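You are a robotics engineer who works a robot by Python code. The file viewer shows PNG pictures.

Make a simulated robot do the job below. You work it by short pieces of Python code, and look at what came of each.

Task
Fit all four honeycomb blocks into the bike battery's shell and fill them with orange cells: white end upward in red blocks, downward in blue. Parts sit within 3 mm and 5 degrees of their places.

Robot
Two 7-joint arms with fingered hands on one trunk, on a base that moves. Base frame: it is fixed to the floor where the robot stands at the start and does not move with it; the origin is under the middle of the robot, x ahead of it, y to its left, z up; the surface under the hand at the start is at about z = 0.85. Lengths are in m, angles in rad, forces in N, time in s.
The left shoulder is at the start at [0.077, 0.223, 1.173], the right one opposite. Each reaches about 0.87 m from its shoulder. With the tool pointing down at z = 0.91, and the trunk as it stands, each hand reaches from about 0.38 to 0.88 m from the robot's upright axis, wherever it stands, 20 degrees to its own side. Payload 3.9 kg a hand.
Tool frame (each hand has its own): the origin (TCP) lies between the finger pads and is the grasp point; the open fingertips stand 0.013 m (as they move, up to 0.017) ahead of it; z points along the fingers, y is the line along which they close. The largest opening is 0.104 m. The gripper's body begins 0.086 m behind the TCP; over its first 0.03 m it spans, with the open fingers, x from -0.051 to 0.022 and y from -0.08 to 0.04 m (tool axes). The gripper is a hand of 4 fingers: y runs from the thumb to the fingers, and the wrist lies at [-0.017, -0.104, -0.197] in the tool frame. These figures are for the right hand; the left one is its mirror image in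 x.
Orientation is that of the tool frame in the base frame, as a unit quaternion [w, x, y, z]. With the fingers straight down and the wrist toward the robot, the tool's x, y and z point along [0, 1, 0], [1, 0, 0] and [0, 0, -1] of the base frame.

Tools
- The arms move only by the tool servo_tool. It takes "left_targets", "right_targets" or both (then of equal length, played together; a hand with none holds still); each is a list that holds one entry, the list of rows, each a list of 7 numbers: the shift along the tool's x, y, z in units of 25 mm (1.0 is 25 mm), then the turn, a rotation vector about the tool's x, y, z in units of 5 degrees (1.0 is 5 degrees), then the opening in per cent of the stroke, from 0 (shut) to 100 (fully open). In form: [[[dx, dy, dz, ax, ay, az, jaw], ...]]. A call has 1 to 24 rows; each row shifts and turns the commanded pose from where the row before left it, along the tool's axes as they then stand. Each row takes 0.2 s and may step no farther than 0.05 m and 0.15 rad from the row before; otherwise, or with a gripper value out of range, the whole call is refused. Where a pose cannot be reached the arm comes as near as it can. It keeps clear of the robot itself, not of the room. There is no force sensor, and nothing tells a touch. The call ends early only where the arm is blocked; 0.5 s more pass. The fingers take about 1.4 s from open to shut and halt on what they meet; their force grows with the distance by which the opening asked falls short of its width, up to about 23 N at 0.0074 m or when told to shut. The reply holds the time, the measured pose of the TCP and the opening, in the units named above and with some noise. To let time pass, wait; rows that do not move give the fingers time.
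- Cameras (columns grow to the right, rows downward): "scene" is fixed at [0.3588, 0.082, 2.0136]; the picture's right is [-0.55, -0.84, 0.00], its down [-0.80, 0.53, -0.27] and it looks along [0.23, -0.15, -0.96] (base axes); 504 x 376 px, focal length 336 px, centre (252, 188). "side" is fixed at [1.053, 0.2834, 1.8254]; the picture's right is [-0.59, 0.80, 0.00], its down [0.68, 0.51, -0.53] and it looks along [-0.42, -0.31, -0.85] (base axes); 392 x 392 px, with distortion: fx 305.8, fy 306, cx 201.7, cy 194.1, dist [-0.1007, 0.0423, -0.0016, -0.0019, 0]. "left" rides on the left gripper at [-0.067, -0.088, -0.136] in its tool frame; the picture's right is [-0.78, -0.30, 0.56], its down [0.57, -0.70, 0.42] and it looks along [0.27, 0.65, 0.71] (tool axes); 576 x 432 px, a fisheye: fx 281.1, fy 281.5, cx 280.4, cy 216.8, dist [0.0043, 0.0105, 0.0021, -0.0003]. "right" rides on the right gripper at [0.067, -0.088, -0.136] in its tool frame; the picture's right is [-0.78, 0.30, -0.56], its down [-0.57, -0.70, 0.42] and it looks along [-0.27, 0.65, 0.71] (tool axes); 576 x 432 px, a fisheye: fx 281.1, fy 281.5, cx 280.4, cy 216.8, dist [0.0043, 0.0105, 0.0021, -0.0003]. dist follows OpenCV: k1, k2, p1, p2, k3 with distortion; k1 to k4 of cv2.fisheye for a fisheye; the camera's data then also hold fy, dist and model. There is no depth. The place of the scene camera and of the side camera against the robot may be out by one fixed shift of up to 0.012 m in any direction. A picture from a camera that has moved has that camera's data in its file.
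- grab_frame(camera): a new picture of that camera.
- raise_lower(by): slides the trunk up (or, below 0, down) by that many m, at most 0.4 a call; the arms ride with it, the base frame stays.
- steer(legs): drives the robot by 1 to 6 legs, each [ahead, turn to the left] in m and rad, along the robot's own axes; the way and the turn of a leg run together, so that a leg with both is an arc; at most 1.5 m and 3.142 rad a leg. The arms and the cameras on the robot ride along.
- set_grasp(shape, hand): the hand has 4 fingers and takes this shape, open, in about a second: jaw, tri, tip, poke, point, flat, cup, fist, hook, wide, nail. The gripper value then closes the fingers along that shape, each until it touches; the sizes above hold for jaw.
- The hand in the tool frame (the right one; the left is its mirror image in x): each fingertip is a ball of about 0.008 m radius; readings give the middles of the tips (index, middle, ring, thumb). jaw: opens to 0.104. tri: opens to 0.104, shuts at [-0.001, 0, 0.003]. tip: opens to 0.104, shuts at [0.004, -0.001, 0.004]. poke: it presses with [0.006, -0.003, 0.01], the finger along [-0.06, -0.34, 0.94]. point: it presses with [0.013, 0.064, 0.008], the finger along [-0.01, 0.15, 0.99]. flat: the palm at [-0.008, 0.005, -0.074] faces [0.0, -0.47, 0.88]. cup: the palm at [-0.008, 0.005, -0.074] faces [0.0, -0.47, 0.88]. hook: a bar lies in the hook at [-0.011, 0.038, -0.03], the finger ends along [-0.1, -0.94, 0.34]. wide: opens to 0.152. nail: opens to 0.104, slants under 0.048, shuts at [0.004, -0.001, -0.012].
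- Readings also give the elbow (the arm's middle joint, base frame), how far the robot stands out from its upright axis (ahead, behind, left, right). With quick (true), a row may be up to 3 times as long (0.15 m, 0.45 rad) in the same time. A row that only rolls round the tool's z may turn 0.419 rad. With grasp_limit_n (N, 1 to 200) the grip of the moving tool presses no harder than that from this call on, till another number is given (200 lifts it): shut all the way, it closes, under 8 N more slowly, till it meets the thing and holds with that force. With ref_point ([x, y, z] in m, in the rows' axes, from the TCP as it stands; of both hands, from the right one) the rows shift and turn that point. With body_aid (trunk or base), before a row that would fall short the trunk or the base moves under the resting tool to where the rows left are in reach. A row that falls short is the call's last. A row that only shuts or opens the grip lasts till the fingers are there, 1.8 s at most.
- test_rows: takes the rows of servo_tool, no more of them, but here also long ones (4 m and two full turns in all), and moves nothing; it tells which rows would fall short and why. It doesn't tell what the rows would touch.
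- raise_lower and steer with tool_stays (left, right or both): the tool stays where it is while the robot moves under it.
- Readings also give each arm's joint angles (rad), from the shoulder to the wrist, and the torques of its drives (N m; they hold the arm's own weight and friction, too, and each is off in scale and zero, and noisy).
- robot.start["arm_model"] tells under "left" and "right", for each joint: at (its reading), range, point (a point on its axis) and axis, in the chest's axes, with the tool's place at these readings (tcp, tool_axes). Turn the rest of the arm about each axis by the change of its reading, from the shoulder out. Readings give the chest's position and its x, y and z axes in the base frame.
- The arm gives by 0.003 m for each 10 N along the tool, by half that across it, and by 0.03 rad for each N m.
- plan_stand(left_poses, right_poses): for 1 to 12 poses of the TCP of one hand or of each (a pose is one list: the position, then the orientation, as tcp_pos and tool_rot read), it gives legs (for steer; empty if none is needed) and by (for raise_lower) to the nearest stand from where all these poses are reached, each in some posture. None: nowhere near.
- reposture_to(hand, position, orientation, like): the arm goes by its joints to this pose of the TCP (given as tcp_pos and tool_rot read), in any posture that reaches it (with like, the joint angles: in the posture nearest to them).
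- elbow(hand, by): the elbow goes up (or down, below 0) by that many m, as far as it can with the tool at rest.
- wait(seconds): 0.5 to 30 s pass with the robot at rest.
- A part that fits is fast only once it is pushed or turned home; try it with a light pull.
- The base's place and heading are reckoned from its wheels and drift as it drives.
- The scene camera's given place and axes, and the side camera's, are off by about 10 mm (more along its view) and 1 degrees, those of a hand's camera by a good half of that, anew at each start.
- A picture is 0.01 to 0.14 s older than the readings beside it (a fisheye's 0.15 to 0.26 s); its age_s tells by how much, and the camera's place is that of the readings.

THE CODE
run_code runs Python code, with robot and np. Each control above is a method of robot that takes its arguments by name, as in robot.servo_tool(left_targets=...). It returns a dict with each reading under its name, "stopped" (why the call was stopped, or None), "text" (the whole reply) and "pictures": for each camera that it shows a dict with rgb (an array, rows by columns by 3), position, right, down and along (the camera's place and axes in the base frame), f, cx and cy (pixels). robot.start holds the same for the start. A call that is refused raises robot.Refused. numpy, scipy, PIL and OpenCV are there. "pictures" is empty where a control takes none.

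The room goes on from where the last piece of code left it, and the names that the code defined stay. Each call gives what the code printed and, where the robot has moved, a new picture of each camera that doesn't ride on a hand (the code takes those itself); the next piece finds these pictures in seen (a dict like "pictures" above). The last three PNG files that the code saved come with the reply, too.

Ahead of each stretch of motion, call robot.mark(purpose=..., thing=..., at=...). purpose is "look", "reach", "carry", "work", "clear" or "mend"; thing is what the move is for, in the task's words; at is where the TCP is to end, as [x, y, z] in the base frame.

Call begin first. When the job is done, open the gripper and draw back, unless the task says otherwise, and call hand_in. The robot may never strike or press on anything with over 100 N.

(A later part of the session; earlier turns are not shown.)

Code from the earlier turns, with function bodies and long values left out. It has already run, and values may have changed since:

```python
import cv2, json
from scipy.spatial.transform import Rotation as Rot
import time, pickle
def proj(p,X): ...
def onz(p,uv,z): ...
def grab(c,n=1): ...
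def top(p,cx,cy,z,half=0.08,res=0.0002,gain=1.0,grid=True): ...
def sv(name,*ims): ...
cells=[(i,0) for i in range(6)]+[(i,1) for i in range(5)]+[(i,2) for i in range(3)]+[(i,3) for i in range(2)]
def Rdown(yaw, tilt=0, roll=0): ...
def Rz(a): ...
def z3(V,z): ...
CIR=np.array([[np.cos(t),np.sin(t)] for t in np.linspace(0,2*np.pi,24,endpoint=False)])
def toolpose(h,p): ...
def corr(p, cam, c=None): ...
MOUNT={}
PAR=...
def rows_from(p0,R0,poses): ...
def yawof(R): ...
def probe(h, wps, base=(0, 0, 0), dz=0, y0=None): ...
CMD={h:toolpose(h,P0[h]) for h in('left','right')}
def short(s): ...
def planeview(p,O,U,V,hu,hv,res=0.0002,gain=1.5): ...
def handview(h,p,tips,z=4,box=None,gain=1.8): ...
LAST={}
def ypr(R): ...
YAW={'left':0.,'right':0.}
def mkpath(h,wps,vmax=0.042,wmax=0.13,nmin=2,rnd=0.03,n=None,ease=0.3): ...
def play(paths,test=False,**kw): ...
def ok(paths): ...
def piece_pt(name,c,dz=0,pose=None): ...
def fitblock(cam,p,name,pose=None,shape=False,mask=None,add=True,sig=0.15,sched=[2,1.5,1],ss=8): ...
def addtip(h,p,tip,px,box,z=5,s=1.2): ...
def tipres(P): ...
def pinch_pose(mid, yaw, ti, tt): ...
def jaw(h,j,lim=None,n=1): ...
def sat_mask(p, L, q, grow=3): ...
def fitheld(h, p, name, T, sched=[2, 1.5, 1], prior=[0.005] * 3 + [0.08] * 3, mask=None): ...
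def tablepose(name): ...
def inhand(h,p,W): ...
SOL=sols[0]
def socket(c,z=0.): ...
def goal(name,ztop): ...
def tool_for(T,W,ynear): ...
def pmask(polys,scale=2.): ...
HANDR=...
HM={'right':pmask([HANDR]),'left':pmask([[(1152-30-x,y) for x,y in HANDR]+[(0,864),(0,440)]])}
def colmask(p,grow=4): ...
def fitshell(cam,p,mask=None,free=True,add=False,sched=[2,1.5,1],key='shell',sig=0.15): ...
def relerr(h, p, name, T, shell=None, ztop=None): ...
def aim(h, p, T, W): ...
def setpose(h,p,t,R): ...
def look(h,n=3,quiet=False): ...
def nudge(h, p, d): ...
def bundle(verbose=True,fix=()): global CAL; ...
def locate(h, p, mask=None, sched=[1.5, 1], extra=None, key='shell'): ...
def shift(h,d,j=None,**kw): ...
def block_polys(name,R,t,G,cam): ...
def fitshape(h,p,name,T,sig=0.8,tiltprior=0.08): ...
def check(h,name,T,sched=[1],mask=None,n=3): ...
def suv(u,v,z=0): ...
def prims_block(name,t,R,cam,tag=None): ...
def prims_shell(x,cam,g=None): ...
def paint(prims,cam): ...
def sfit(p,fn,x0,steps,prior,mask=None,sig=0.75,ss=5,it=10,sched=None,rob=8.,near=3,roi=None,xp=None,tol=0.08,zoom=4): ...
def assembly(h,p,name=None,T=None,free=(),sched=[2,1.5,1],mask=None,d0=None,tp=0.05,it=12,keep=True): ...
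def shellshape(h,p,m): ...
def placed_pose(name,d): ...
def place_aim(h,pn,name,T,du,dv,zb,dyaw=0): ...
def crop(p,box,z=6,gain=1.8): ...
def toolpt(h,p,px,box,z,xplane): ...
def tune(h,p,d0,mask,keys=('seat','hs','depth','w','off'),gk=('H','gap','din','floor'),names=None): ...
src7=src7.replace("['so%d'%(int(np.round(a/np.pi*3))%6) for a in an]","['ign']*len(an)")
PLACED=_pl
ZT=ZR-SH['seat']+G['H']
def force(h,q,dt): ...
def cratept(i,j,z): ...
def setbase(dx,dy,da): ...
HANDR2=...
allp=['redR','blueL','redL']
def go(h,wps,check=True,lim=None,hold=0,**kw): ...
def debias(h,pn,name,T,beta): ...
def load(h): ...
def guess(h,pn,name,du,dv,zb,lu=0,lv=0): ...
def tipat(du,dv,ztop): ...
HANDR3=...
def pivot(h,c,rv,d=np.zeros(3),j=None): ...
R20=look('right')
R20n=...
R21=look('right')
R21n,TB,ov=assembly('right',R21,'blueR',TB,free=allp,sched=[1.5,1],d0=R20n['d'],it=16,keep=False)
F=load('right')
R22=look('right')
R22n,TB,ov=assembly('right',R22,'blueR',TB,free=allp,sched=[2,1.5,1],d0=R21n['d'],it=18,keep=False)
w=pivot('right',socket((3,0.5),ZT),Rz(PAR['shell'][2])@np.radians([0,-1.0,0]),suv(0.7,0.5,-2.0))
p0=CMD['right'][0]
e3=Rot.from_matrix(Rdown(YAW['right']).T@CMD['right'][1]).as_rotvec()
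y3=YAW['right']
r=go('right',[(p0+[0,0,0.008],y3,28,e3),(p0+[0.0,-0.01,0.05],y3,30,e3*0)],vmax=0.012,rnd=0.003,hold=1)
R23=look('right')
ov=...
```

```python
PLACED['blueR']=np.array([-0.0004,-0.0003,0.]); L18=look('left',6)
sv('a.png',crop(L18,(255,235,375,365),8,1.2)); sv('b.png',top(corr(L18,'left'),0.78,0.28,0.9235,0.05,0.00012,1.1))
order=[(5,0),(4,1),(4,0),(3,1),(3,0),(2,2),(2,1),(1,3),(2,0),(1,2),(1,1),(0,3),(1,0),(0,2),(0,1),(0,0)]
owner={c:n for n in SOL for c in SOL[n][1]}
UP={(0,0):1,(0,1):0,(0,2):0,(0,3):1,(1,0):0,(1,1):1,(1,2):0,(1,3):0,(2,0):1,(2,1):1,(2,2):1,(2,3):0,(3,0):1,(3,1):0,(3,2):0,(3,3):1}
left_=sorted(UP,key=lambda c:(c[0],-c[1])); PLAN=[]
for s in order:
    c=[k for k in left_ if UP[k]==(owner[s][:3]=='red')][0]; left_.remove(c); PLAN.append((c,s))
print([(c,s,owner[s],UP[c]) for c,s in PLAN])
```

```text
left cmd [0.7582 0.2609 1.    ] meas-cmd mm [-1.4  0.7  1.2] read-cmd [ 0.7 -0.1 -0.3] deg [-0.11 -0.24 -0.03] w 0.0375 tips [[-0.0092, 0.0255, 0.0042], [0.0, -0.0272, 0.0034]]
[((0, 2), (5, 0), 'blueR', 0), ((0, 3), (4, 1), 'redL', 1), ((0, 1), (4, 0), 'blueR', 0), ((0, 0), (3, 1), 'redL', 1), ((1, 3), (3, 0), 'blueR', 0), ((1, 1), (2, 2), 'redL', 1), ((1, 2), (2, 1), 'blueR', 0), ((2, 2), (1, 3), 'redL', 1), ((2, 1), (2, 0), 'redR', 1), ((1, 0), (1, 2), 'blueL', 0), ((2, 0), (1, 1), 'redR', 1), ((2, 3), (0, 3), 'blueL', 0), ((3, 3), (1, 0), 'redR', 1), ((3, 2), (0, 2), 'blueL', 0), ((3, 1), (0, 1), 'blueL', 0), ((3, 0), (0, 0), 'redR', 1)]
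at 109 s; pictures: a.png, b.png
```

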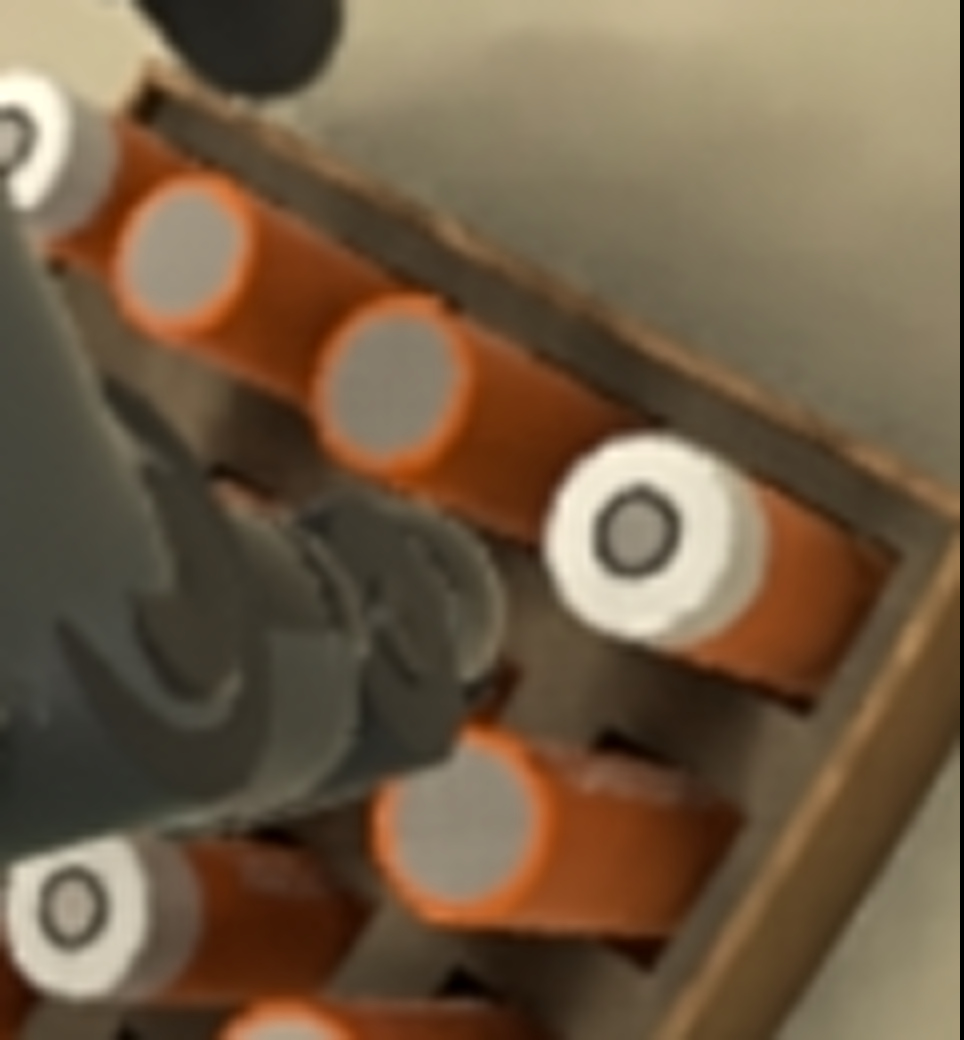

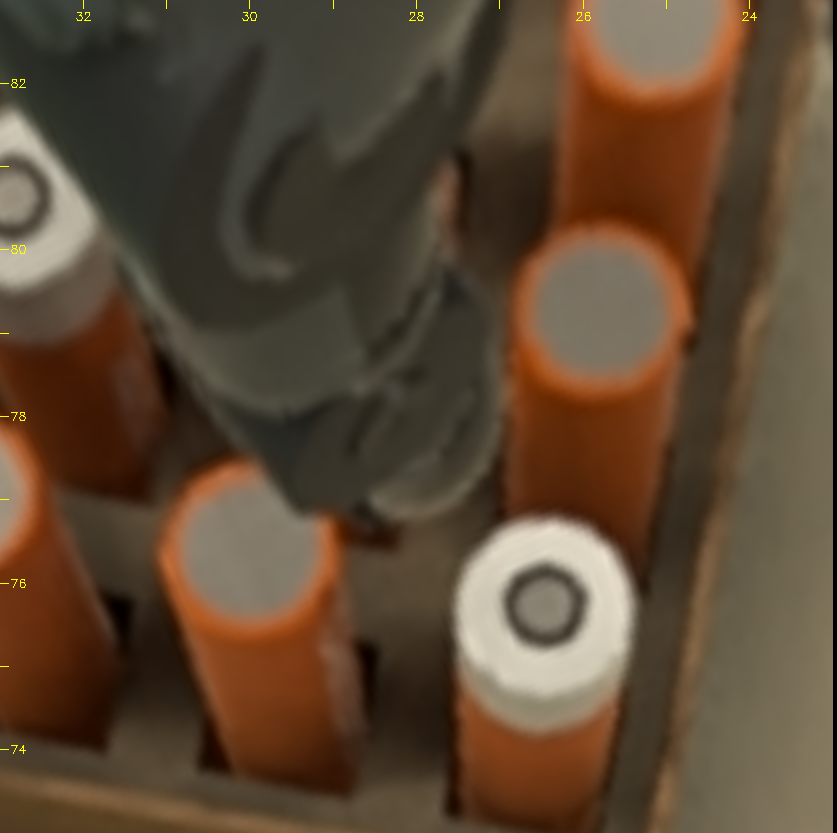

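```python
print(src7[:4200])
C0=look('left',3)
sv('a.png',handview('left',C0,C0['tips'][[0,3]],z=2,gain=1.3))
print(CAL, MOUNT['left'])
```

```text
from scipy.spatial import ConvexHull
SH.setdefault('w',0.008)
    g=g or SH; R=Rz(x[2]); z=PAR['g'][0]+PAR['g'][3]; t=np.array([x[0],x[1],z]); W=lambda V:V@R.T+t; p=G['pitch']; hs=g.get('hs',PAR['g'][3])
    V,K=outl(cells,p,g['off']); Vn=np.roll(V,-1,0); d=g['depth']
    walls=[(W(z3(Vn,0)),W(z3(V,0)),W(z3(Vn,-d)),W(z3(V,-d)),['sw%d'%k for k in K])]
    Vo,_=outl(cells,p,g['w'])
    if 'i' not in _hull:
        i=list(ConvexHull(outl(cells,0.027,0.008)[0]).vertices); Q=outl(cells,0.027,0.008)[0][i]
        a=Q-np.roll(Q,1,0); b=np.roll(Q,-1,0)-Q; _hull['i']=[k for k,c in zip(i,a[:,0]*b[:,1]-a[:,1]*b[:,0]) if abs(c)>1e-9]
    Vo=Vo[_hull['i']]; Q=[]
    for a,b in zip(Vo,np.roll(Vo,-1,0)):
        n=max(1,int(np.linalg.norm(b-a)/0.012)); Q+=[a+(b-a)*k/n for k in range(n)]
    Vo=np.array(Q); Von=np.roll(Vo,-1,0); an=np.arctan2(*(Von-Vo).T[::-1])
    walls.append((W(z3(Vo,0)),W(z3(Von,0)),W(z3(Vo,-hs)),W(z3(Von,-hs)),['ign']*len(an)))
    faces=[(z-d,W(z3(V,-d)),'sfloor'),(z,[W(z3(Vo,0)),W(z3(V,0))],'srim')]
    for u0,u1,v in ((-0.058,-0.01,0.0112),(0.145,0.193,0.0112)):
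        faces.append((z-hs+0.002,W(z3(np.array([[u0,v-0.0135],[u1,v-0.0135],[u1,v+0.0135],[u0,v+0.0135]]),-hs+0.002)),'ign'))
    return walls,faces
        l1=lab[ss//2::ss,ss//2::ss]; ed=(cv2.morpholo
        I=np.asarray(p['rgb'],np.float32)[roi[1]
left cmd [0.7582 0.2609 1.    ] meas-cmd mm [-1.4  0.7  1.2] read-cmd [ 0.7 -0.1 -0.3] deg [-0.11 -0.24 -0.03] w 0.0375 tips [[-0.0092, 0.0255, 0.0042], [0.0, -0.0272, 0.0034]]
{'left': array([-0.00573, -0.00121,  0.00083, -0.00259,  0.00402,  0.00102]), 'right': array([-0.00035, -0.00176,  0.00653,  0.00918, -0.00057,  0.00206]), 'scene': array([ 0.00098,  0.0054 , -0.00108, -0.00768, -0.00833,  0.007  ]), 'side': array([-0.00275, -0.00163, -0.00267, -0.00489,  0.01312, -0.00324])} (array([-0.06679, -0.0882 , -0.13561]), array([[-0.77539,  0.57265,  0.26616],
       [-0.29596, -0.70188,  0.64789],
       [ 0.55783,  0.4236 ,  0.71372]]))
at 109 s; pictures: a.png
```

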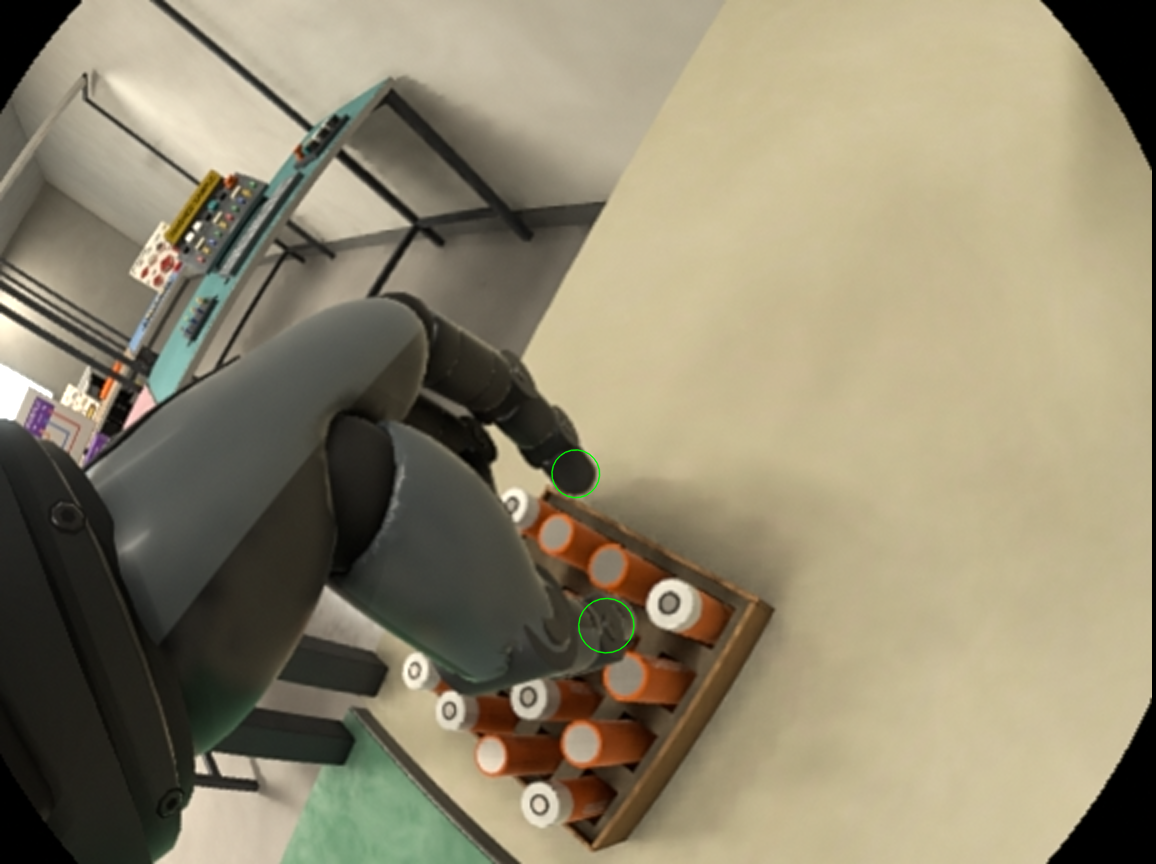

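```python
S=grab('scene',2); Sd=grab('side',2)
sv('a.png',crop(S,(0,0,504,376),2,1.0),crop(Sd,(0,0,392,392),2,1.0))
q=corr(C0,'left'); z=4; im=crop(C0,(0,0,576,432),z,1.3).copy()
for i in range(4):
    for j in range(4):
        c=cratept(i,j,0.9235); uv=(proj(q,c+z3(CIR*0.0105,0))+.5)*z-.5
        cv2.polylines(im,[np.round(uv*16).astype(np.int32)],True,(0,255,0),1,cv2.LINE_AA,4); cv2.putText(im,'%d%d'%(i,j),tuple(np.round(uv.mean(0)).astype(int)),0,0.6,(0,0,255),2)
sv('b.png',im[200*z:432*z,180*z:400*z])
print(PLAN, UP, {k:np.round(socket(k),4) for k in cells})
```

```text
[((0, 2), (5, 0)), ((0, 3), (4, 1)), ((0, 1), (4, 0)), ((0, 0), (3, 1)), ((1, 3), (3, 0)), ((1, 1), (2, 2)), ((1, 2), (2, 1)), ((2, 2), (1, 3)), ((2, 1), (2, 0)), ((1, 0), (1, 2)), ((2, 0), (1, 1)), ((2, 3), (0, 3)), ((3, 3), (1, 0)), ((3, 2), (0, 2)), ((3, 1), (0, 1)), ((3, 0), (0, 0))] {(0, 0): 1, (0, 1): 0, (0, 2): 0, (0, 3): 1, (1, 0): 0, (1, 1): 1, (1, 2): 0, (1, 3): 0, (2, 0): 1, (2, 1): 1, (2, 2): 1, (2, 3): 0, (3, 0): 1, (3, 1): 0, (3, 2): 0, (3, 3): 1} {(0, 0): array([ 0.408 , -0.0784,  0.    ]), (1, 0): array([ 0.4057, -0.1053,  0.    ]), (2, 0): array([ 0.4035, -0.1322,  0.    ]), (3, 0): array([ 0.4012, -0.1591,  0.    ]), (4, 0): array([ 0.399, -0.186,  0.   ]), (5, 0): array([ 0.3967, -0.2129,  0.    ]), (0, 1): array([ 0.4301, -0.0938,  0.    ]), (1, 1): array([ 0.4279, -0.1207,  0.    ]), (2, 1): array([ 0.4257, -0.1476,  0.    ]), (3, 1): array([ 0.4234, -0.1745,  0.    ]), (4, 1): array([ 0.4212, -0.2014,  0.    ]), (0, 2): array([ 0.4523, -0.1092,  0.    ]), (1, 2): array([ 0.4501, -0.1361,  0.    ]), (2, 2): array([ 0.4478, -0.163 ,  0.    ]), (0, 3): array([ 0.4745, -0.1246,  0.    ]), (1, 3): array([ 0.4723, -0.1515,  0.    ])}
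at 109 s; pictures: a.png, b.png
```

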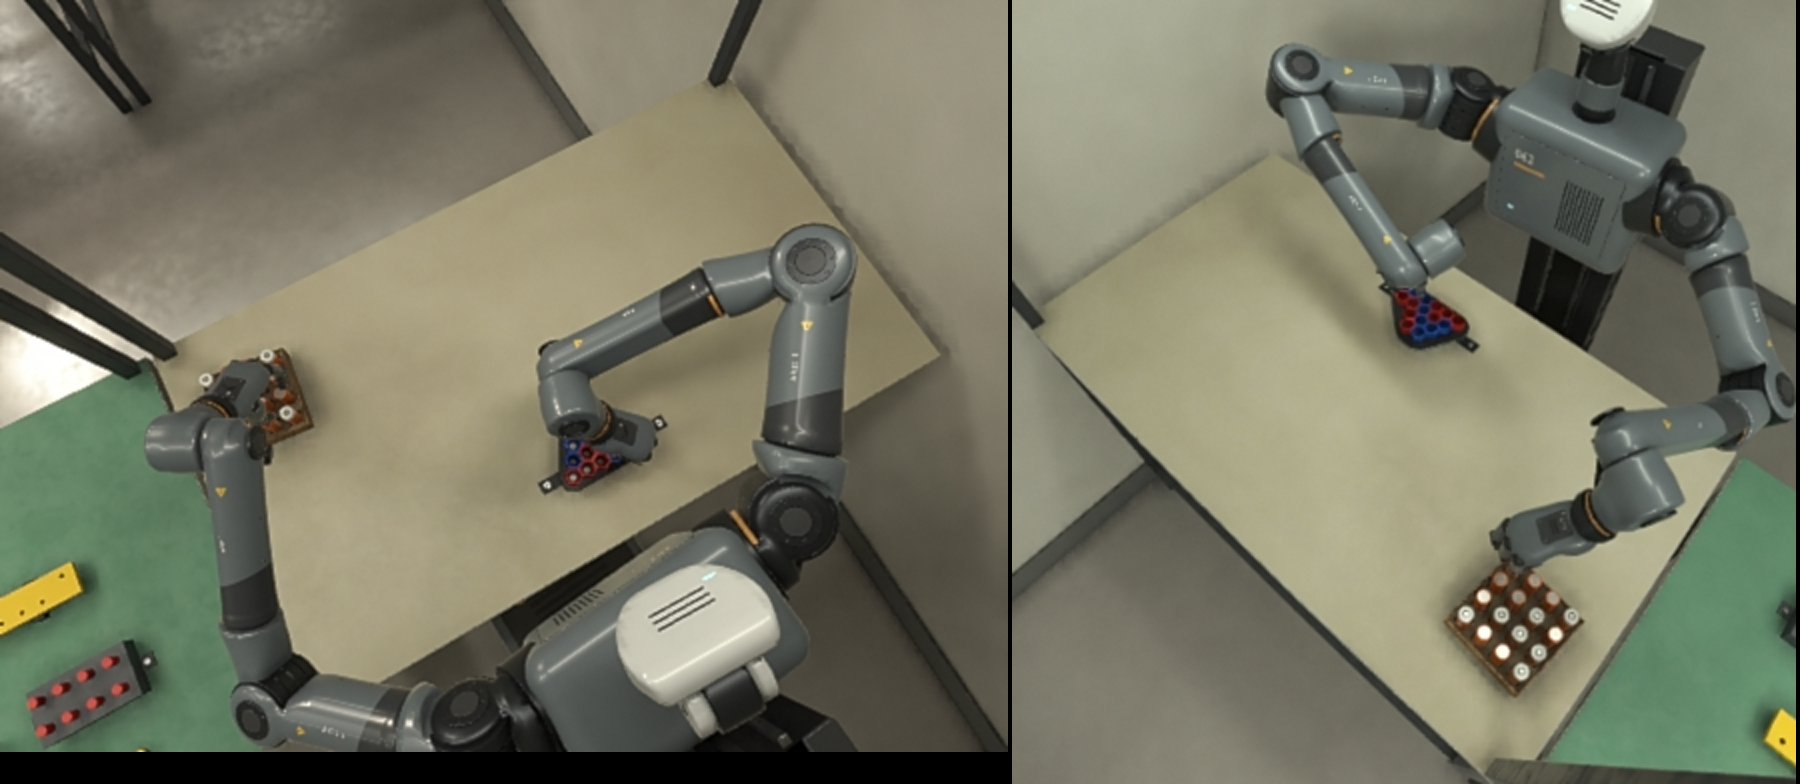

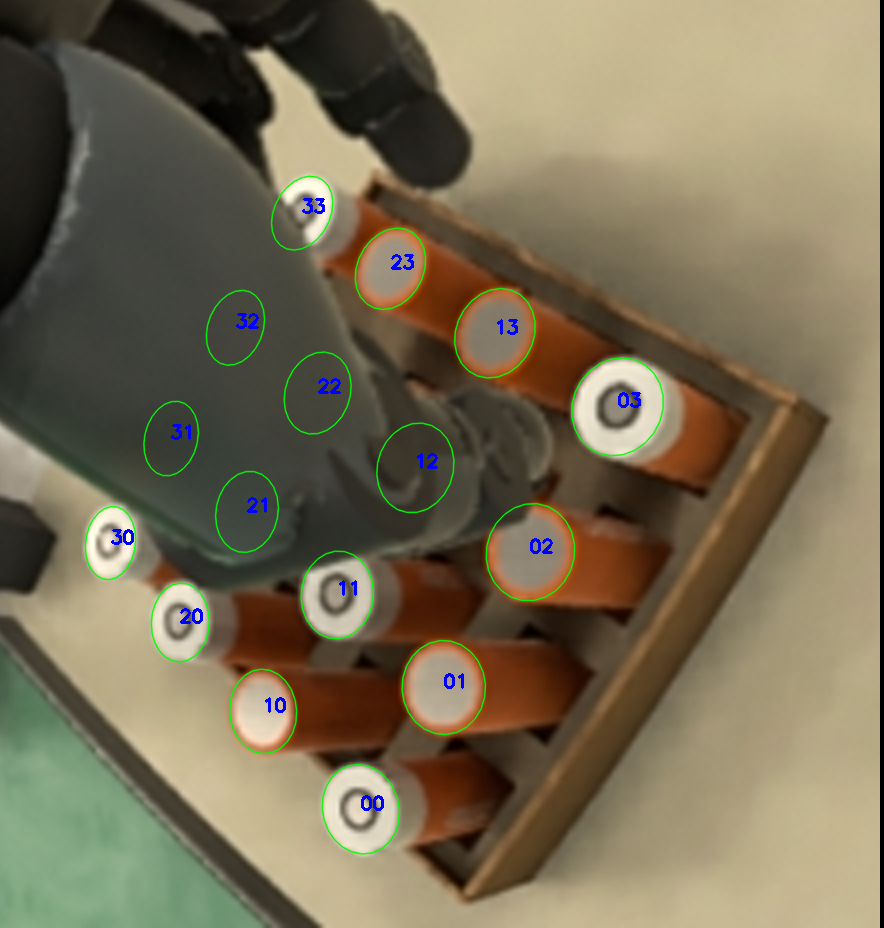

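```python
S=grab('scene',1); qs=corr(S,'scene')
print('table corners',onz(qs,np.array([[735,80],[938,355]])/2,0.8517).round(3))
pr=mkpath('right',[((0.42,-0.19,0.99),-132,30),((0.66,-0.42,1.02),-45,30)],rnd=0.05)
print(len(pr),play({'right':pr},test=True))
TI,TT=np.array([-0.0082,0.016,0.0037]),np.array([0,-0.0177,0.003]); TM=(TI+TT)/2
ZC=0.9235; GD=0.0065; CL=0.070; CR=0.0105
AH=150+np.degrees(PAR['shell'][2]); AV=np.array([np.cos(np.radians(AH)),np.sin(np.radians(AH)),0]); BV=np.cross([0,0,1.],AV)
def grasp_pose(c,py=-55.4): return pinch_pose(cratept(*c,ZC-GD),py,TI,TT)
def wp(p,R,j,yref):
    y,e=ypr(R); y+=360*np.round((yref-y)/360); return (np.array(p),y,j,e)
YS=pinch_pose(np.zeros(3),AH-180,TI,TT)[1]; print('yaw at shell',YS,'ZT',ZT)
def cell_goal(s,a,hgt,th,H,j=0,b=0,cor=np.zeros(3)):
    # tool pose that puts the held cell's bottom middle a mm along AV, hgt mm over the block top, its top leaning th deg toward AV
    bot,ax=H; R0=Rdown(YS); u=R0@ax; v=np.cross(u,[0,0,1.]); Rc=Rot.from_rotvec(v*np.arcsin(min(1,np.linalg.norm(v)))/max(np.linalg.norm(v),1e-9)).as_matrix()
    R=Rot.from_rotvec(BV*np.radians(th)).as_matrix()@Rc@R0
    return wp(socket(s,ZT+hgt/1000)+AV*a/1000+BV*b/1000-cor-R@bot,R,j,YS)
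H0=(TM+[0,0,CL-GD],np.array([0,0,-1.]))
def tst(h,wps):
    return robot.test_rows(**{h+'_targets':[rows_from(*CMD[h],[(w[0],Rdown(w[1])@Rot.from_rotvec(w[3] if len(w)>3 else np.zeros(3)).as_matrix(),30) for w in wps])]})['text']
for c,s in PLAN:
    g,y=grasp_pose(c); t=tst('left',[(g+[0,0,0.03],y),(g,y),(g+[0,0,0.08],y),cell_goal(s,20,75,13,H0),cell_goal(s,-2,1,15,H0),cell_goal(s,0,-10,0,H0),cell_goal(s,0,20,0,H0)])
    print(c,s,t.replace('\n',' | ')[:260])
```

```text
table corners [[ 0.881 -0.815  0.852]
 [ 0.223 -0.75   0.852]]
16 every row is in reach
right fingertips at the last pose, as now bent (base frame): [[0.682, -0.43, 1.014], [0.65, -0.425, 1.065], [0.634, -0.437, 1.073], [0.644, -0.404, 1.016]]
yaw at shell -111.09282571810272 ZT 0.8843901126733721
(0, 2) (5, 0) left hand would fall short: row 4, 5, 6, 7 (row 4: the arm would meet the other arm; short by 0.184 m and 0.367 rad; the last pose is in reach with the trunk moved by -0.05 m; with body_aid the robot looks for a place from which the rows are in reach) | left f
(0, 3) (4, 1) left hand would fall short: row 4, 5, 6, 7 (row 4: the arm would meet the other arm; short by 0.161 m and 0.367 rad; the last pose is in reach with the trunk moved by -0.15 m; with body_aid the robot looks for a place from which the rows are in reach) | left f
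(0, 1) (4, 0) left hand would fall short: row 4, 5, 6, 7 (row 4: the arm would meet the other arm; short by 0.155 m and 0.314 rad; the last pose is in reach with the trunk moved by -0.1 m; with body_aid the robot looks for a place from which the rows are in reach) | left fi
(0, 0) (3, 1) left hand would fall short: row 4, 5, 6, 7 (row 4: the arm would meet the other arm; short by 0.135 m and 0.262 rad; the last pose is in reach with the trunk moved by -0.15 m; with body_aid the robot looks for a place from which the rows are in reach) | left f
(1, 3) (3, 0) left hand would fall short: row 4, 5, 6, 7 (row 4: the arm would meet the other arm; short by 0.133 m and 0.297 rad; the last pose is in reach with the trunk moved by -0.1 m; with body_aid the robot looks for a place from which the rows are in reach) | left fi
(1, 1) (2, 2) left hand would fall short: row 4, 5, 6, 7 (row 4: the arm would meet the other arm; short by 0.116 m and 0.262 rad; the last pose is in reach with the trunk moved by 0.15 m; with body_aid the robot looks for a place from which the rows are in reach) | left fi
(1, 2) (2, 1) left hand would fall short: row 4, 5, 6, 7 (row 4: the arm would meet the other arm; short by 0.111 m and 0.244 rad; the last pose is in reach with the trunk moved by 0.15 m; with body_aid the robot looks for a place from which the rows are in reach) | left fi
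(2, 2) (1, 3) left hand would fall short: row 4, 5, 6, 7 (row 4: the arm would meet the other arm; short by 0.1 m and 0.227 rad; the last pose is in reach with the trunk moved by 0.15 m; with body_aid the robot looks for a place from which the rows are in reach) | left fing
(2, 1) (2, 0) left hand would fall short: row 4, 5, 6, 7 (row 4: the arm would meet the other arm; short by 0.106 m and 0.227 rad; the last pose is in reach with the trunk moved by -0.15 m; with body_aid the robot looks for a place from which the rows are in reach) | left f
(1, 0) (1, 2) left hand would fall short: row 4, 5, 6, 7 (row 4: the arm would meet the other arm; short by 0.09 m and 0.192 rad; the last pose is in reach with the trunk moved by 0.1 m; with body_aid the robot looks for a place from which the rows are in reach) | left fing
(2, 0) (1, 1) left hand would fall short: row 4, 5, 6, 7 (row 4: the arm would meet the other arm; short by 0.082 m and 0.157 rad; the last pose is in reach with the trunk moved by 0.1 m; with body_aid the robot looks for a place from which the rows are in reach) | left fin
(2, 3) (0, 3) left hand would fall short: row 4, 5, 6, 7 (row 4: the arm would meet the other arm; short by 0.073 m and 0.175 rad; the last pose is in reach with the trunk moved by 0.1 m; with body_aid the robot looks for a place from which the rows are in reach) | left fin
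(3, 3) (1, 0) left hand would fall short: row 4, 5, 6, 7 (row 4: the arm would meet the other arm; short by 0.082 m and 0.175 rad; the last pose is in reach with the trunk moved by 0.1 m; with body_aid the robot looks for a place from which the rows are in reach) | left fin
(3, 2) (0, 2) left hand would fall short: row 4, 5, 6, 7 (row 4: the arm would meet the other arm; short by 0.065 m and 0.14 rad; the last pose is in reach with the trunk moved by 0.1 m; with body_aid the robot looks for a place from which the rows are in reach) | left fing
(3, 1) (0, 1) left hand would fall short: row 4, 5, 6, 7 (row 4: the arm would meet the other arm; short by 0.059 m and 0.122 rad; the last pose is in reach with the trunk moved by 0.05 m; with body_aid the robot looks for a place from which the rows are in reach) | left fi
(3, 0) (0, 0) left hand would fall short: row 4, 5, 7 (row 4: the arm would meet the other arm; short by 0.046 m and 0.087 rad; the last pose is in reach with the trunk moved by 0.05 m; with body_aid the robot looks for a place from which the rows are in reach) | left finge
at 109 s; pictures: scene, side
```

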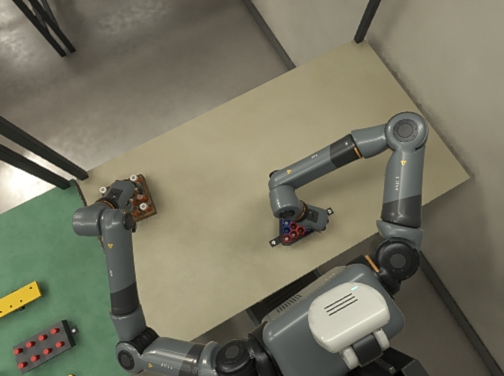

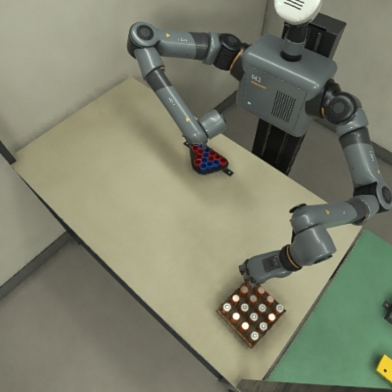

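```python
robot.mark(purpose='clear',thing='blue honeycomb block',at=[0.66,-0.42,1.02])
play({'right':pr})
print(LAST['text'])
for c,s in PLAN:
    g,y=grasp_pose(c); t=tst('left',[(g+[0,0,0.03],y),(g,y),(g+[0,0,0.08],y),cell_goal(s,20,75,13,H0),cell_goal(s,-2,1,15,H0),cell_goal(s,0,-10,0,H0),cell_goal(s,0,20,0,H0)])
    print(c,s,t.split('left fingertips')[0].replace('\n',' | ')[:260])
```

```text
t: 113.0
left_tcp_pos: [0.7591, 0.2607, 0.9996]
left_tool_rot: [0.001, 0.915, 0.404, -0.001]
left_grip_width: 0.0375
left_shape: tip
left_fingertips: [[-0.0092, 0.0255, 0.0042], [0.0113, -0.0027, -0.0461], [0.0303, -0.0064, -0.0534], [0.0, -0.0272, 0.0034]]
left_joint angles: [0.641, 0.955, -0.269, 1.751, 1.281, -1.384, -0.171]
left_joint torques: [13.8, 10.09, 8.92, 1.59, -0.43, 0.38, 0.11]
left_elbow: [0.378, 0.43, 1.0625]
right_tcp_pos: [0.6605, -0.4216, 1.0172]
right_tool_rot: [0.003, 0.924, 0.382, -0.003]
right_grip_width: 0.0283
right_shape: tip
right_fingertips: [[0.0085, 0.0221, 0.0047], [-0.0114, -0.0038, -0.0458], [-0.03, -0.0077, -0.0538], [0.0006, -0.0247, 0.0033]]
right_joint angles: [1.74, 1.803, -1.758, 1.869, -1.909, 1.21, -1.861]
right_joint torques: [9.24, 2.32, 10.62, -1.02, 0.2, -0.41, 0.18]
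right_elbow: [0.2657, -0.4891, 1.2858]
right joints allow a turn about the tool's z of: [5.236, -0.698]
trunk travel left (down, up): [-0.626, 0.314]
robot x, y, heading: [0.13, -0.0015, -0.003]
stands out: [0.685, 0.235, 0.514, 0.561]
chest position: [0.1302, -0.0007, 1.1742]
chest axes: [[1.0, -0.0057, -0.0002], [0.0057, 1.0, 0.0], [0.0002, 0.0, 1.0]]
(0, 2) (5, 0) every row is in reach | 
(0, 3) (4, 1) every row is in reach | 
(0, 1) (4, 0) every row is in reach | 
(0, 0) (3, 1) every row is in reach | 
(1, 3) (3, 0) every row is in reach | 
(1, 1) (2, 2) every row is in reach | 
(1, 2) (2, 1) every row is in reach | 
(2, 2) (1, 3) every row is in reach | 
(2, 1) (2, 0) every row is in reach | 
(1, 0) (1, 2) every row is in reach | 
(2, 0) (1, 1) every row is in reach | 
(2, 3) (0, 3) every row is in reach | 
(3, 3) (1, 0) every row is in reach | 
(3, 2) (0, 2) every row is in reach | 
(3, 1) (0, 1) every row is in reach | 
(3, 0) (0, 0) every row is in reach |
at 113 s; pictures: scene, side
```

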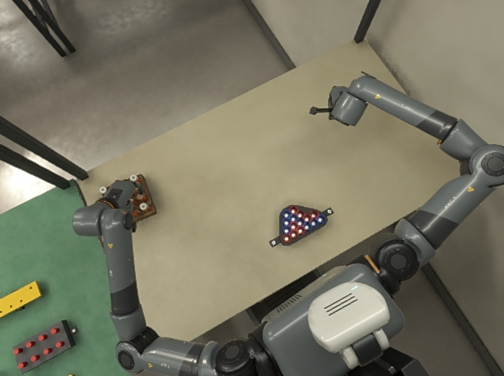

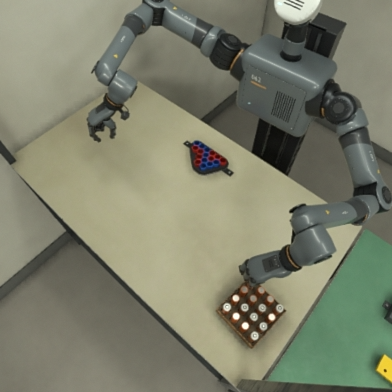

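```python
c,s=PLAN[0]; g,y=grasp_pose(c)
robot.mark(purpose='reach',thing='orange cell, white end down',at=g.tolist())
go('left',[(g+[0,0,0.035],y,30),(g,y,30)],hold=1,vmax=0.035)
C1=look('left',3)
def crateview(p,left,z=4,box=(200,180,400,432),tips=True):
    q=corr(p,'left'); im=handview('left',p,p['tips'][[0,3]] if tips else [],z=z,gain=1.3).copy()
    for i,j in left:
        c=cratept(i,j,ZC); uv=(proj(q,c+z3(CIR*CR,0))+.5)*z-.5
        cv2.polylines(im,[np.round(uv*16).astype(np.int32)],True,(0,255,255),1,cv2.LINE_AA,4)
    return im[box[1]*z:box[3]*z,box[0]*z:box[2]*z]
sv('a.png',crateview(C1,[k for k,_ in PLAN]),crop(C1,(200,180,400,432),4,1.3))
```

```text
left cmd [0.7675 0.3025 0.9204] meas-cmd mm [ 1.3 -0.1 -1.1] read-cmd [ 0.7 -0.1 -2.2] deg [-0.11 -0.23  0.08] w 0.0294 tips [[-0.0091, 0.0218, 0.0044], [-0.0003, -0.0249, 0.0027]]
at 114 s; pictures: scene, side, a.png
```

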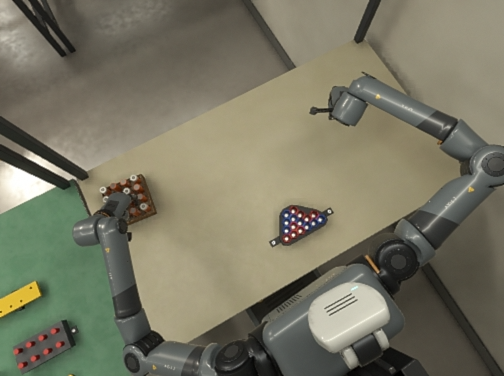

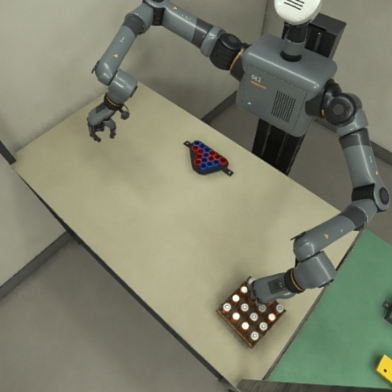

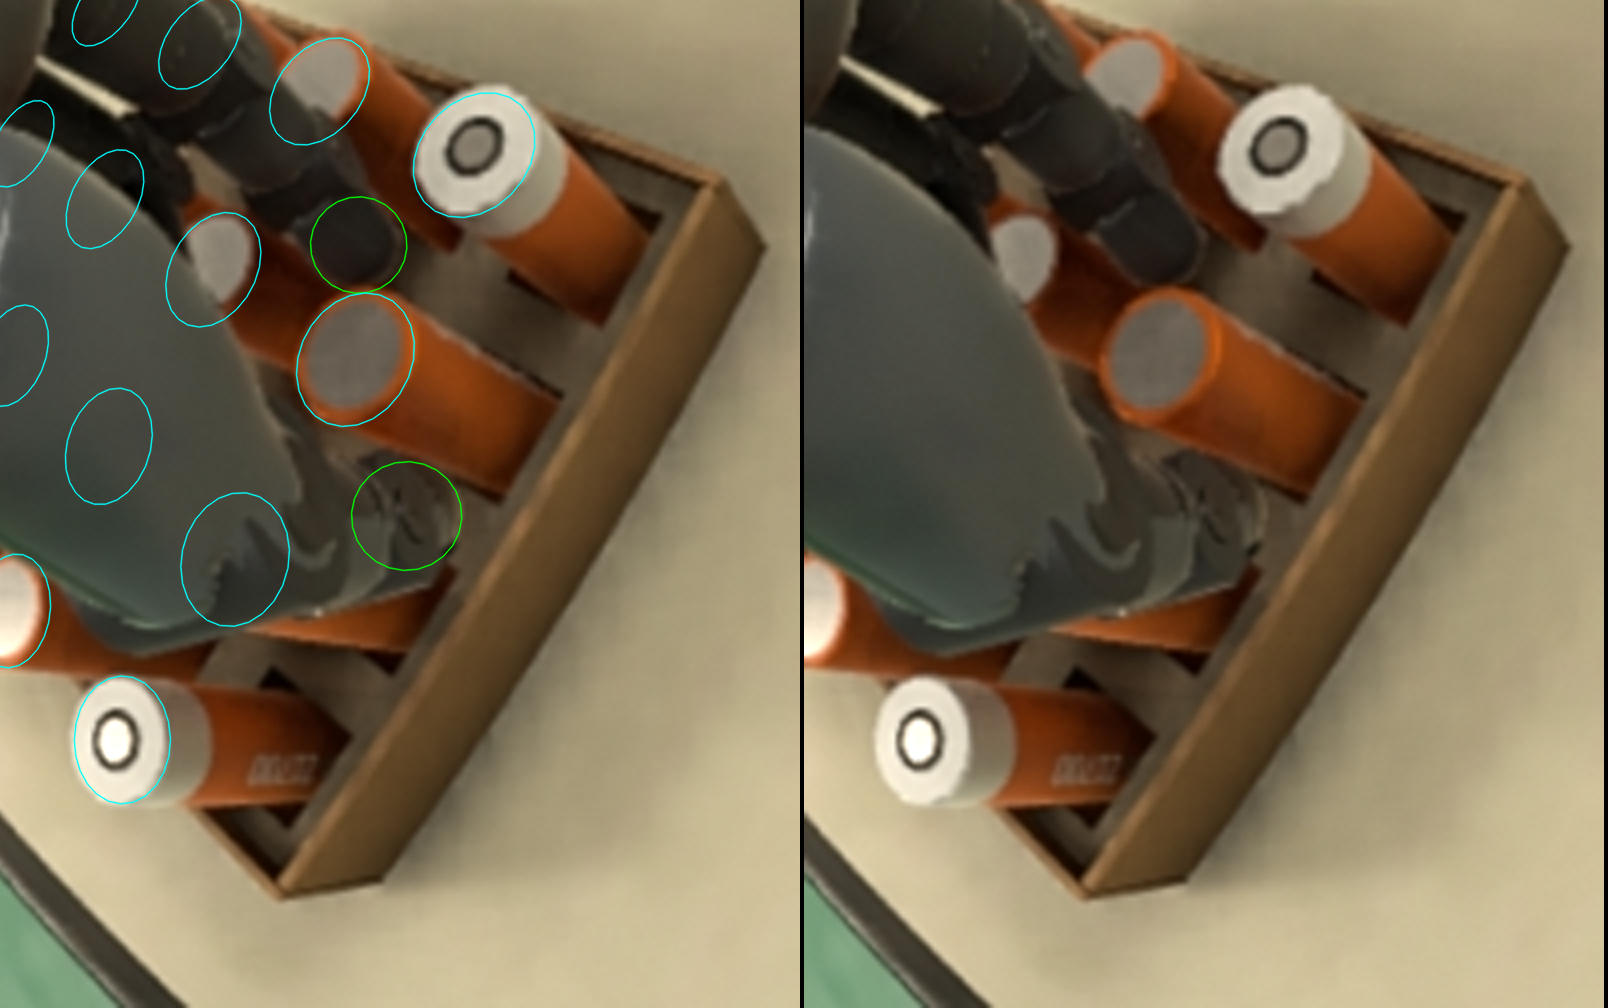

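```python
NS=24; ANG=np.arange(NS)*2*np.pi/NS
def cellpolys(topc,ax,cam,up,tag,zclip=None,band=0.013,L=None,r=None,ntag=6):
    # topc: middle of the upper end, ax: unit axis (upward), up: 1 if the white end is the upper one
    L=CL if L is None else L; r=CR if r is None else r
    e1=cam-topc; e1=e1-ax*(e1@ax); D=np.linalg.norm(e1); e1/=D; e2=np.cross(ax,e1); am=np.arccos(r/D)
    ring=lambda a,rr=r:rr*(np.cos(a)[:,None]*e1+np.sin(a)[:,None]*e2)
    out=[]; edges=np.linspace(-am,am,ntag+1); segs=[(0,band,'w'),(band,L,'o')] if up else [(0,L-band,'o'),(L-band,L,'w')]
    for s0,s1,n in segs:
        for k in range(ntag):
            a=np.linspace(edges[k],edges[k+1],4); P_=topc+ring(a); lo=np.full(4,s1); hi=np.full(4,s0)
            if zclip is not None: m=(P_[:,2]-zclip)/ax[2]; lo=np.minimum(lo,m); hi=np.minimum(hi,m)
            if (lo-hi).max()>1e-5: out.append((np.vstack([P_-hi[:,None]*ax,(P_-lo[:,None]*ax)[::-1]]),tag+n+str(k)))
    out.append((topc+ring(ANG),tag+'top'))
    if up: out+=[(topc+ring(ANG,0.005),tag+'ring'),(topc+ring(ANG,0.0034),tag+'but')]
    else: out+=[(topc+ring(ANG,0.0086),tag+'disc')]
    return out
def dark_mask(p,dil=2):
    I=cv2.GaussianBlur(np.asarray(p['rgb'],np.float32),(0,0),0.7); m=(I.max(2)<95)&((I[...,0]-I[...,2])<0.3*I[...,0]+3)
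    m=cv2.morphologyEx(m.astype(np.uint8),cv2.MORPH_OPEN,np.ones((5,5),np.uint8)); return 1-cv2.dilate(m,np.ones((2*dil+1,)*2,np.uint8)).astype(np.float32)
def fitcrate(p,left,target=None,sched=[1.5,1],show=True):
    def fn(x):
        q=corr(nudge('left',p,np.r_[x[:3],0,0,0]),'left'); cam=q['position']; L=[]
        for c in sorted(left,key=lambda c:-np.linalg.norm((cratept(*c,0)-cam)[:2])):
            t=cratept(*c,ZC)+(np.r_[x[3:5],0] if c==target else 0); L+=cellpolys(t,np.array([0,0,1.]),cam,UP[c],'c%d%d'%c,zclip=ZC-0.022,ntag=2)
            L.append((t+[0,0,-0.022]+z3(CIR*1e-4,0),'ign'))
        return q,L
    m=dark_mask(p)
    q=corr(p,'left'); keep=np.zeros((432,576),np.uint8)
    for c in left: cv2.fillPoly(keep,[np.round(proj(q,cratept(*c,ZC)+z3(CIR*0.0145,0))).astype(np.int32)],1)
    x,cov,rms,ov=sfit(p,fn,np.zeros(5),[2.5e-4]*5,[0.003]*3+[0.0007]*2,mask=m*keep,sched=sched,it=8,ss=4)
    return x,np.sqrt(np.diag(cov)),ov
t0=time.time()
ms=[]
for i in range(12):
    r=robot.grab_frame(camera='left'); ms.append(np.r_[toolpose('left',r['pictures']['left'])[0]-CMD['left'][0],np.array(r['left_tcp_pos'])-CMD['left'][0]] if 'left_tcp_pos' in r else toolpose('left',r['pictures']['left'])[0]-CMD['left'][0])
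print((np.mean(ms,0)*1e3).round(2),(np.std(ms,0)*1e3).round(2),list(r.keys()))
C1=look('left',3)
x,sd,ov=fitcrate(C1,[(0,0),(0,2),(0,3),(1,3),(1,2),(1,0)],(0,2)); print((x*1e3).round(2),(sd*1e3).round(2),time.time()-t0)
sv('a.png',ov)
```

```text
[ 1.32 -0.12 -1.14] [0. 0. 0.] ['stopped', 'text', 'taken', 'pictures']
left cmd [0.7675 0.3025 0.9204] meas-cmd mm [ 1.3 -0.1 -1.1] read-cmd [ 0.7 -0.1 -2.2] deg [-0.11 -0.23  0.08] w 0.0294 tips [[-0.0091, 0.0218, 0.0044], [-0.0003, -0.0249, 0.0027]]
[ 1.75  0.29 -2.91  0.5   0.35] [0.05 0.03 0.05 0.14 0.09] 9.381563186645508
at 114 s; pictures: a.png
```

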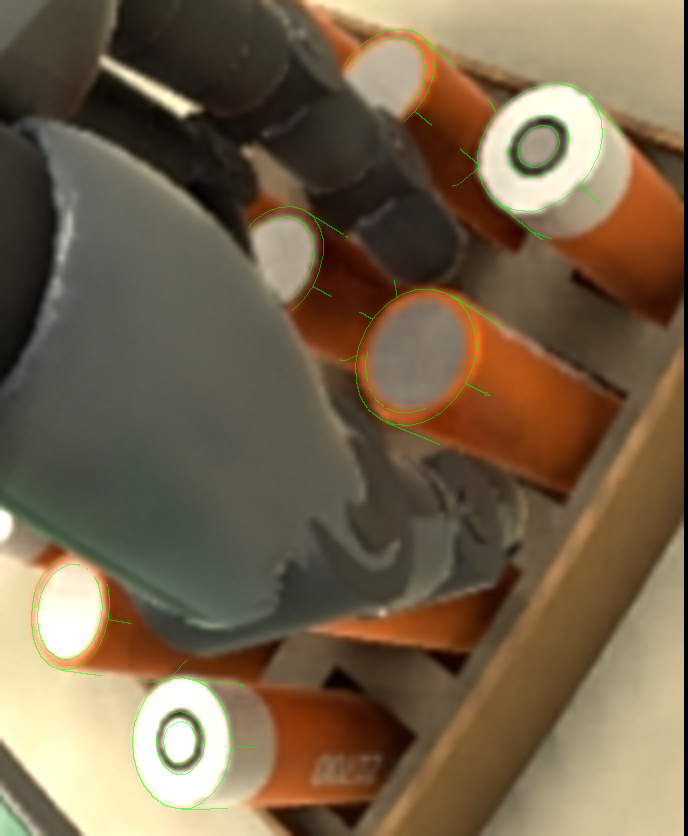

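```python
p,R=CMD['left']; d=np.array([-0.0012,0,0.0024])
play({'left':[(p+d*0.7,R,28.,YAW['left']),(p+d,R,25.,YAW['left']),(p+d,R,0.,YAW['left'])]},grasp_limit_n=10)
print(LAST['text'].split('right_tcp')[0], LAST['chest position'])
C2=look('left',3)
x,sd,ov=fitcrate(C2,[(0,0),(0,2),(0,3),(1,3),(1,2),(1,0)],(0,2)); print((x*1e3).round(2),(sd*1e3).round(2))
sv('a.png',ov,crateview(C2,[]))
```

```text
t: 116.3
left_tcp_pos: [0.7681, 0.3028, 0.9204]
left_tool_rot: [0.001, 0.913, 0.409, -0.001]
left_grip_width: 0.0173
left_shape: tip
left_fingertips: [[-0.0075, 0.014, 0.0039], [0.0109, -0.0028, -0.0509], [0.0301, -0.0071, -0.059], [0.0012, -0.0175, 0.0022]]
left_joint angles: [0.536, 0.929, -0.279, 1.627, 1.264, -1.262, -0.337]
left_joint torques: [13.47, 10.71, 9.33, 2.4, -0.41, 0.4, 0.13]
left_elbow: [0.3625, 0.4317, 1.0428]
 [0.1302, -0.0007, 1.1742]
left cmd [0.7663 0.3025 0.9228] meas-cmd mm [ 0.5  0.5 -0.5] read-cmd [ 1.8  0.3 -2.3] deg [-0.1  -0.27  0.09] w 0.0173 tips [[-0.0075, 0.014, 0.0039], [0.0012, -0.0175, 0.0022]]
[ 1.49  0.61 -1.93  0.81  1.37] [0.05 0.03 0.06 0.11 0.11]
at 116 s; pictures: scene, side, a.png
```

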